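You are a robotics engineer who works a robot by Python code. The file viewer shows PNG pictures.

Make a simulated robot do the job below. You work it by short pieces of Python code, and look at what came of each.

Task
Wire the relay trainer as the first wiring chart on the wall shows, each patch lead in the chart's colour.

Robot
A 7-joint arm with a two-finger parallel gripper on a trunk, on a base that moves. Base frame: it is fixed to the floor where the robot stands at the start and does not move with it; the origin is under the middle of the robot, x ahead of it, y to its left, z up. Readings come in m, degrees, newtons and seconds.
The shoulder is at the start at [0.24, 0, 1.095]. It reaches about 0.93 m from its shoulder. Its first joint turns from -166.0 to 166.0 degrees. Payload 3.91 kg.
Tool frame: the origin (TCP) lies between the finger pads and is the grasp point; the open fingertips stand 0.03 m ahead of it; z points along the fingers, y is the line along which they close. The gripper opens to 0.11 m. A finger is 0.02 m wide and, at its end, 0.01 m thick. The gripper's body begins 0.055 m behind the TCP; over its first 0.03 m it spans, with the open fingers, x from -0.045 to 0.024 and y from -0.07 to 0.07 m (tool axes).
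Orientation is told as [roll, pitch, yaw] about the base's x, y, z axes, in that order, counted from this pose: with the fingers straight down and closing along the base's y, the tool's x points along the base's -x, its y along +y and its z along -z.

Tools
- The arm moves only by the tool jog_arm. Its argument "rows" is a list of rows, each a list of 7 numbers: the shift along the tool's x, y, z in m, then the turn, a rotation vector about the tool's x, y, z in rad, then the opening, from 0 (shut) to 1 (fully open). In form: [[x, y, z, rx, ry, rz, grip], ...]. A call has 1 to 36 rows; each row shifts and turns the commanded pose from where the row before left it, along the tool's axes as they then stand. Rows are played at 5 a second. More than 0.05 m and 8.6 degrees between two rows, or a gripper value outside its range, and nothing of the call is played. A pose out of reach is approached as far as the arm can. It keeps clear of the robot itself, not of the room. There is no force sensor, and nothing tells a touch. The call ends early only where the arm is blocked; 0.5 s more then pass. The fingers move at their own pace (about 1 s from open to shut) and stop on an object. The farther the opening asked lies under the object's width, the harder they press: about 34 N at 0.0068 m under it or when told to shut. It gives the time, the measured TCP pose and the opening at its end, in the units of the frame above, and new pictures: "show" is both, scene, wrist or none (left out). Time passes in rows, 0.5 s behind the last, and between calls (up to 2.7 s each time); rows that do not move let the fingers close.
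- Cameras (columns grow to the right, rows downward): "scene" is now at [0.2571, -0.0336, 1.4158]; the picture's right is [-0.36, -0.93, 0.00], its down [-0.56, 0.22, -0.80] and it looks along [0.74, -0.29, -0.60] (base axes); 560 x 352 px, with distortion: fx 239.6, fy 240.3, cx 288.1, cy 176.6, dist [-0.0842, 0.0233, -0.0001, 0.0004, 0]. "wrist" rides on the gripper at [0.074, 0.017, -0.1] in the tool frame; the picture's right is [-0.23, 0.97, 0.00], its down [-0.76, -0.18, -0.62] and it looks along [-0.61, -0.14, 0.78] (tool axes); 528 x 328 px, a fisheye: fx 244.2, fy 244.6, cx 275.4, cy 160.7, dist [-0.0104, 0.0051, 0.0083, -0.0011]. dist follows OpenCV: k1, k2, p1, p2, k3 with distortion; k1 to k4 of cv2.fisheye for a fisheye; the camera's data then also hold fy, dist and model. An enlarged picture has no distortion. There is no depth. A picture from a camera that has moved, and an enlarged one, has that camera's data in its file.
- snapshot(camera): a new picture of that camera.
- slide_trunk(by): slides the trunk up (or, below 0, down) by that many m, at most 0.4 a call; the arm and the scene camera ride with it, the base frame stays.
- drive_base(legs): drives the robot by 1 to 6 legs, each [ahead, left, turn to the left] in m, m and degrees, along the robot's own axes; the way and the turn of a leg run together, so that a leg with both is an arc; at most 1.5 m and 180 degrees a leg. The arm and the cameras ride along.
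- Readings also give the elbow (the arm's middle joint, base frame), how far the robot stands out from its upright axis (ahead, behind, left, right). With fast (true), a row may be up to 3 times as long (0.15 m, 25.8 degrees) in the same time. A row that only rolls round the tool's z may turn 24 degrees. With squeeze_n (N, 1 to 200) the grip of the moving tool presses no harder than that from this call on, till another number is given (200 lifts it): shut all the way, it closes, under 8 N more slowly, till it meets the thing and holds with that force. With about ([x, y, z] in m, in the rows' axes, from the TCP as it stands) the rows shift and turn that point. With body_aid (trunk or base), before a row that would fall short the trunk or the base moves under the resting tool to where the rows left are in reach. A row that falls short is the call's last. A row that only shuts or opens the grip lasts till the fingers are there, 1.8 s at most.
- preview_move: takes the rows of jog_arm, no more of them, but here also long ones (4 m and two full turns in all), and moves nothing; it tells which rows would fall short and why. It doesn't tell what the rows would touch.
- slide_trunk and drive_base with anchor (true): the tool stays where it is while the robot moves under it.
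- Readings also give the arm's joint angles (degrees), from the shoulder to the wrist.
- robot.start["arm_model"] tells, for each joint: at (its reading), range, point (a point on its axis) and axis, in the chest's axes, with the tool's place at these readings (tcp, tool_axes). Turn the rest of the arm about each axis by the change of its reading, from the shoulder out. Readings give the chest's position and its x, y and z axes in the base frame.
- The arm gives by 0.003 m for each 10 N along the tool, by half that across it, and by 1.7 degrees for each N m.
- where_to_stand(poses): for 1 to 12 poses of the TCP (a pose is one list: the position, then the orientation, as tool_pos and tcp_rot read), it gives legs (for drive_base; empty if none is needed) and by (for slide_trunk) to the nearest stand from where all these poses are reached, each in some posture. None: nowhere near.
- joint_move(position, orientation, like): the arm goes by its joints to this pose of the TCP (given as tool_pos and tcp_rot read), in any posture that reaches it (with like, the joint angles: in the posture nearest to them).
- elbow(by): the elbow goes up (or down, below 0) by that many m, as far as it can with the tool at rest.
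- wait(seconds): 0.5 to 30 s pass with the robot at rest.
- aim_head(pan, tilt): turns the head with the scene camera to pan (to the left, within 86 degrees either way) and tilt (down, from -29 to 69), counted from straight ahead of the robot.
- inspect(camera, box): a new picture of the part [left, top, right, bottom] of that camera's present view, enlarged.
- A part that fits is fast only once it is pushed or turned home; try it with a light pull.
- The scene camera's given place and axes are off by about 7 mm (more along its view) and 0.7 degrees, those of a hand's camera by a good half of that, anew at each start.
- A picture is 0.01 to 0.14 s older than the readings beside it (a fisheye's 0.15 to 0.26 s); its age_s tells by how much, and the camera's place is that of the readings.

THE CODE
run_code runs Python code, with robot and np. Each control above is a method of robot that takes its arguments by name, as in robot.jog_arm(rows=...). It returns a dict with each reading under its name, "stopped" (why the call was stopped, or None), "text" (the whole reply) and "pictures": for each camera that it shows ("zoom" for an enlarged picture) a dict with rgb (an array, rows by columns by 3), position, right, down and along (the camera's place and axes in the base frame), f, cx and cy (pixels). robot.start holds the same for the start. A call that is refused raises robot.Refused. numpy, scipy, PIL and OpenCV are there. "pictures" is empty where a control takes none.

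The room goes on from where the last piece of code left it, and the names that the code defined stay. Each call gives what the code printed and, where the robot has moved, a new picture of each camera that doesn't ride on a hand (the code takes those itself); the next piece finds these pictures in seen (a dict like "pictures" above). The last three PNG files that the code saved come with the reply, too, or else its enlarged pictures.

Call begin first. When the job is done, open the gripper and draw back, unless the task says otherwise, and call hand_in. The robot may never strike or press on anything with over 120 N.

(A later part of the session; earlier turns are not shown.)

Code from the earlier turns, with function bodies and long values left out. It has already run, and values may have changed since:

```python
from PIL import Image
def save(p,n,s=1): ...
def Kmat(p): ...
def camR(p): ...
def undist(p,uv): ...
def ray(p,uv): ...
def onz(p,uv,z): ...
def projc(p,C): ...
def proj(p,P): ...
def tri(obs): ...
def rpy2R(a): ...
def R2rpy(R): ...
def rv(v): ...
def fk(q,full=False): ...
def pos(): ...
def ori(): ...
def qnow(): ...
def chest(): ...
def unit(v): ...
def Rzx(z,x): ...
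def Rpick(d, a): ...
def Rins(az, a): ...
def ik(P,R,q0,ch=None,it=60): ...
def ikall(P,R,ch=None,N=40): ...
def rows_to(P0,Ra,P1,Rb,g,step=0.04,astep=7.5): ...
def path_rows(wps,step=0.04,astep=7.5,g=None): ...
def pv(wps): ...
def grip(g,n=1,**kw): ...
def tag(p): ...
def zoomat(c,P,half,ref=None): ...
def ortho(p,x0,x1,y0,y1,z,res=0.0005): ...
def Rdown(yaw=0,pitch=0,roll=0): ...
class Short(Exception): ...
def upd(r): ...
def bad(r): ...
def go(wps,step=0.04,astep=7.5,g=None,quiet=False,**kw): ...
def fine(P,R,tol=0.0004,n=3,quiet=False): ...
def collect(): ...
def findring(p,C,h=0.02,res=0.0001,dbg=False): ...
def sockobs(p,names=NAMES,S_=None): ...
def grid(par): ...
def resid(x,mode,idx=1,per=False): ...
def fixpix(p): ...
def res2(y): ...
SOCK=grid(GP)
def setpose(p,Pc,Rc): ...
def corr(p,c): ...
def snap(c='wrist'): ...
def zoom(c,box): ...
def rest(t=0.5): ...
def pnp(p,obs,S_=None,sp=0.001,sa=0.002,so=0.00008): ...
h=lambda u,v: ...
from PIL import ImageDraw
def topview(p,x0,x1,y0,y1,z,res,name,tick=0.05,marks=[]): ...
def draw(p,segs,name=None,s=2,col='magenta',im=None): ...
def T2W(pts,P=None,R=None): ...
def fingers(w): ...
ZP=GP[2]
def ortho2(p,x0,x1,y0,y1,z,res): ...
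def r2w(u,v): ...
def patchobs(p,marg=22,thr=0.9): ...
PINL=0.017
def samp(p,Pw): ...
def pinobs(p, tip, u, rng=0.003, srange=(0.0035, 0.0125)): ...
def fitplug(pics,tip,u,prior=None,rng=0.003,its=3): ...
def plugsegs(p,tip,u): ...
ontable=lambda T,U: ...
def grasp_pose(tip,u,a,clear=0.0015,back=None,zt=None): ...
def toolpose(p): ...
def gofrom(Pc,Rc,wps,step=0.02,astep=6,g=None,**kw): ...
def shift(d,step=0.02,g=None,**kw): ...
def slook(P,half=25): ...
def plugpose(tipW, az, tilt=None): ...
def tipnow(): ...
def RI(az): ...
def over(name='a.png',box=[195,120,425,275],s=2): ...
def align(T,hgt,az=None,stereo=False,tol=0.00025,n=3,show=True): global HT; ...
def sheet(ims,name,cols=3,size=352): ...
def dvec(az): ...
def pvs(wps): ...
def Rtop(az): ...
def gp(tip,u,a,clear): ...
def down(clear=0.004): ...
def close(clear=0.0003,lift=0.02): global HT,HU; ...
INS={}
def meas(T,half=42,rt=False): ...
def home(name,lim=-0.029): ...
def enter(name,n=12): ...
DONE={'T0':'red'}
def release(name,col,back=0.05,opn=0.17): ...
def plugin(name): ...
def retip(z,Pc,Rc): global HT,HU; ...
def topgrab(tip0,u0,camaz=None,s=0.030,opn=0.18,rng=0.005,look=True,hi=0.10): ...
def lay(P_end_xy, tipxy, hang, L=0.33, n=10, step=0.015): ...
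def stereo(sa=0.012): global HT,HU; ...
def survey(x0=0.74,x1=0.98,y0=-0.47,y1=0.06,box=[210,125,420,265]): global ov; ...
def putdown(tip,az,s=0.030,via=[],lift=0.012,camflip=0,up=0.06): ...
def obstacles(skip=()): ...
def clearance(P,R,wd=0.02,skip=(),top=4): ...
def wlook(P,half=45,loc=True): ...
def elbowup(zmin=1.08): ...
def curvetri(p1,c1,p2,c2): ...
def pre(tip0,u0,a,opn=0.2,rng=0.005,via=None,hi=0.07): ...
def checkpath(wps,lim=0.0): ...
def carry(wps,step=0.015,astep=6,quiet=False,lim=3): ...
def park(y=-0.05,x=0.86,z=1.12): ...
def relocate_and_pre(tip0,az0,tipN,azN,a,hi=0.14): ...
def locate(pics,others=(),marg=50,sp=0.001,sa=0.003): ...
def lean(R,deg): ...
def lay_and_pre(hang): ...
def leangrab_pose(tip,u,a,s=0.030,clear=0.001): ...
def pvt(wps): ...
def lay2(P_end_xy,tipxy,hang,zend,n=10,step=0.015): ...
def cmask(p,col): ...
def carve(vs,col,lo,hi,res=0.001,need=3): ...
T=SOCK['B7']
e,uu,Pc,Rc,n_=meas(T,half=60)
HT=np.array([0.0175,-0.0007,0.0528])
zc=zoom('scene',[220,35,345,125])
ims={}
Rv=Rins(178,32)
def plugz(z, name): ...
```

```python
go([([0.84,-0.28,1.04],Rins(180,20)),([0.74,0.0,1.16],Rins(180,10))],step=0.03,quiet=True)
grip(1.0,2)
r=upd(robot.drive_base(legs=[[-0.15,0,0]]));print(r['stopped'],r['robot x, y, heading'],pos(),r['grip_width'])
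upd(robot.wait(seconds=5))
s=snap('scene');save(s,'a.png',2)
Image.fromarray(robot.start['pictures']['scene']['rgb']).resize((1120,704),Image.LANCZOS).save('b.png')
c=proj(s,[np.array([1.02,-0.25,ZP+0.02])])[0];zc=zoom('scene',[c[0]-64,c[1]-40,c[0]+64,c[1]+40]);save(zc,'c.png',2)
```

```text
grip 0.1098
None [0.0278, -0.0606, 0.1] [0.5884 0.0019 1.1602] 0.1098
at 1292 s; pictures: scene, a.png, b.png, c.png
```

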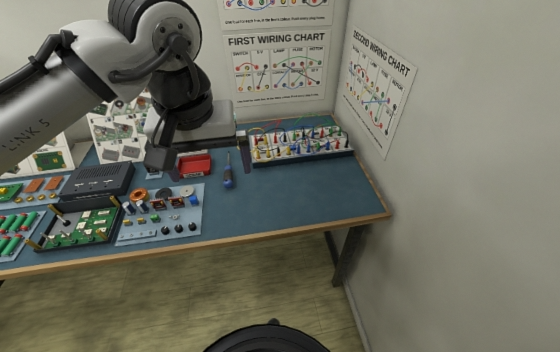

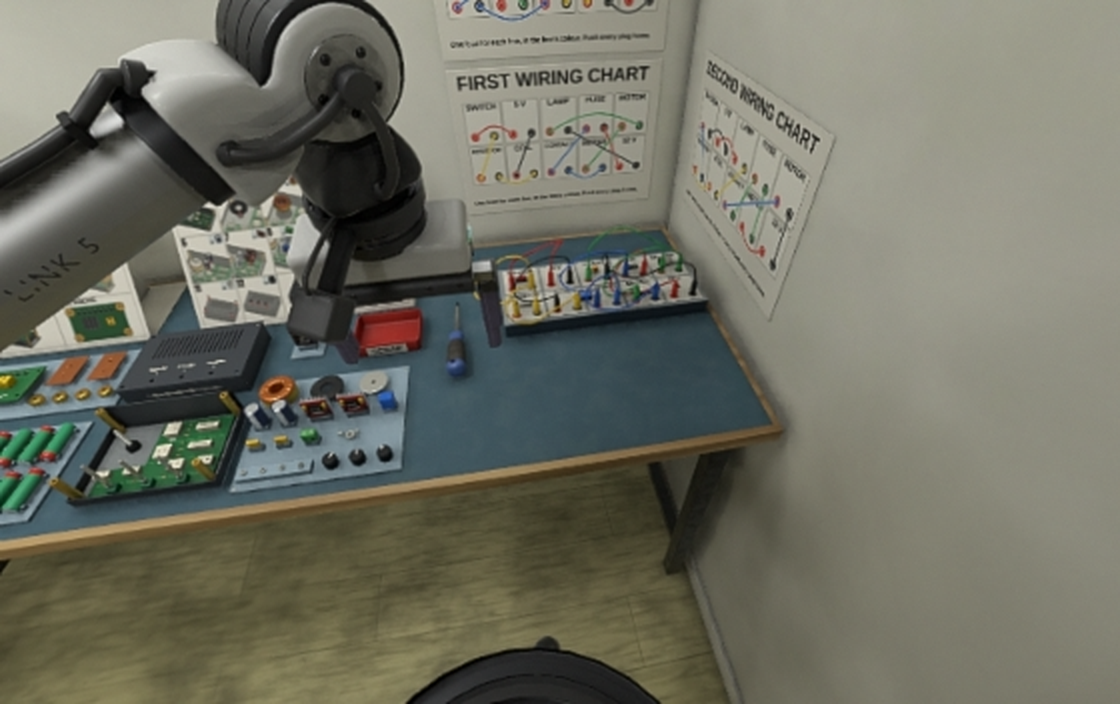

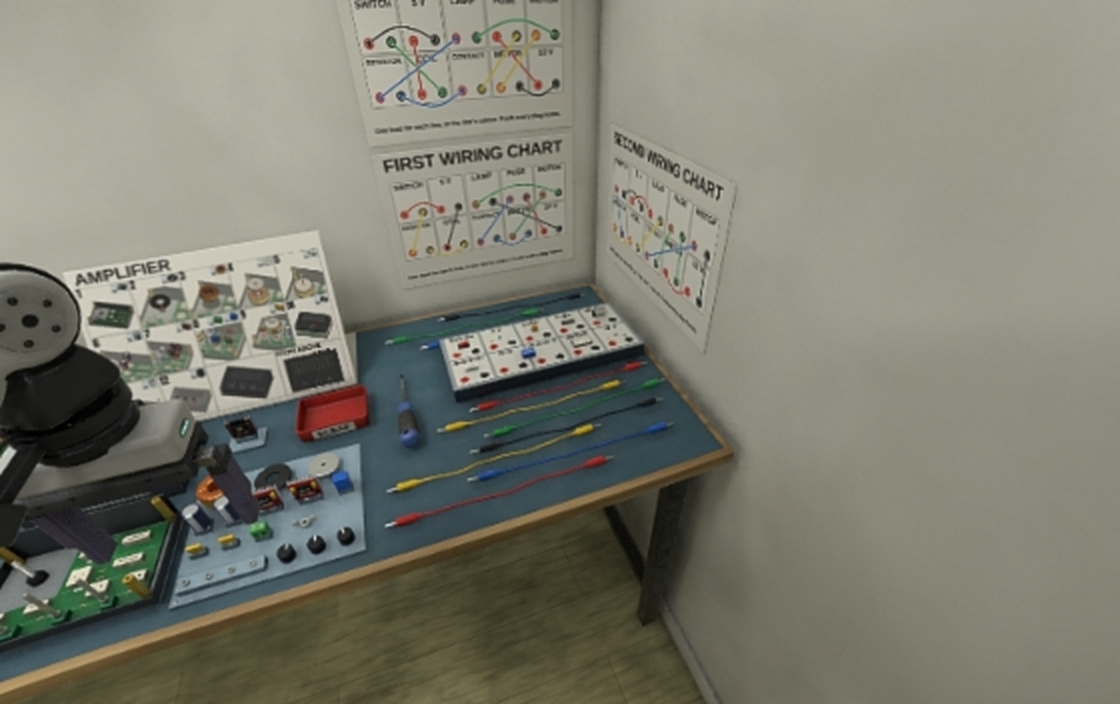

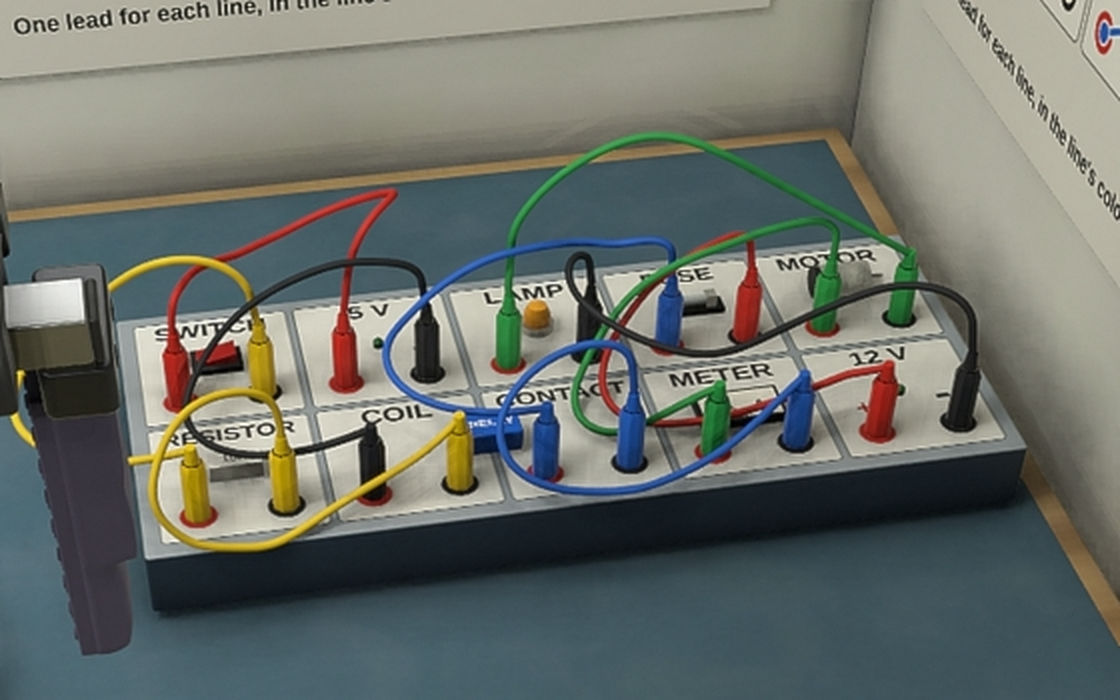

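Request:
hand_in()

```text
Handed in.
```

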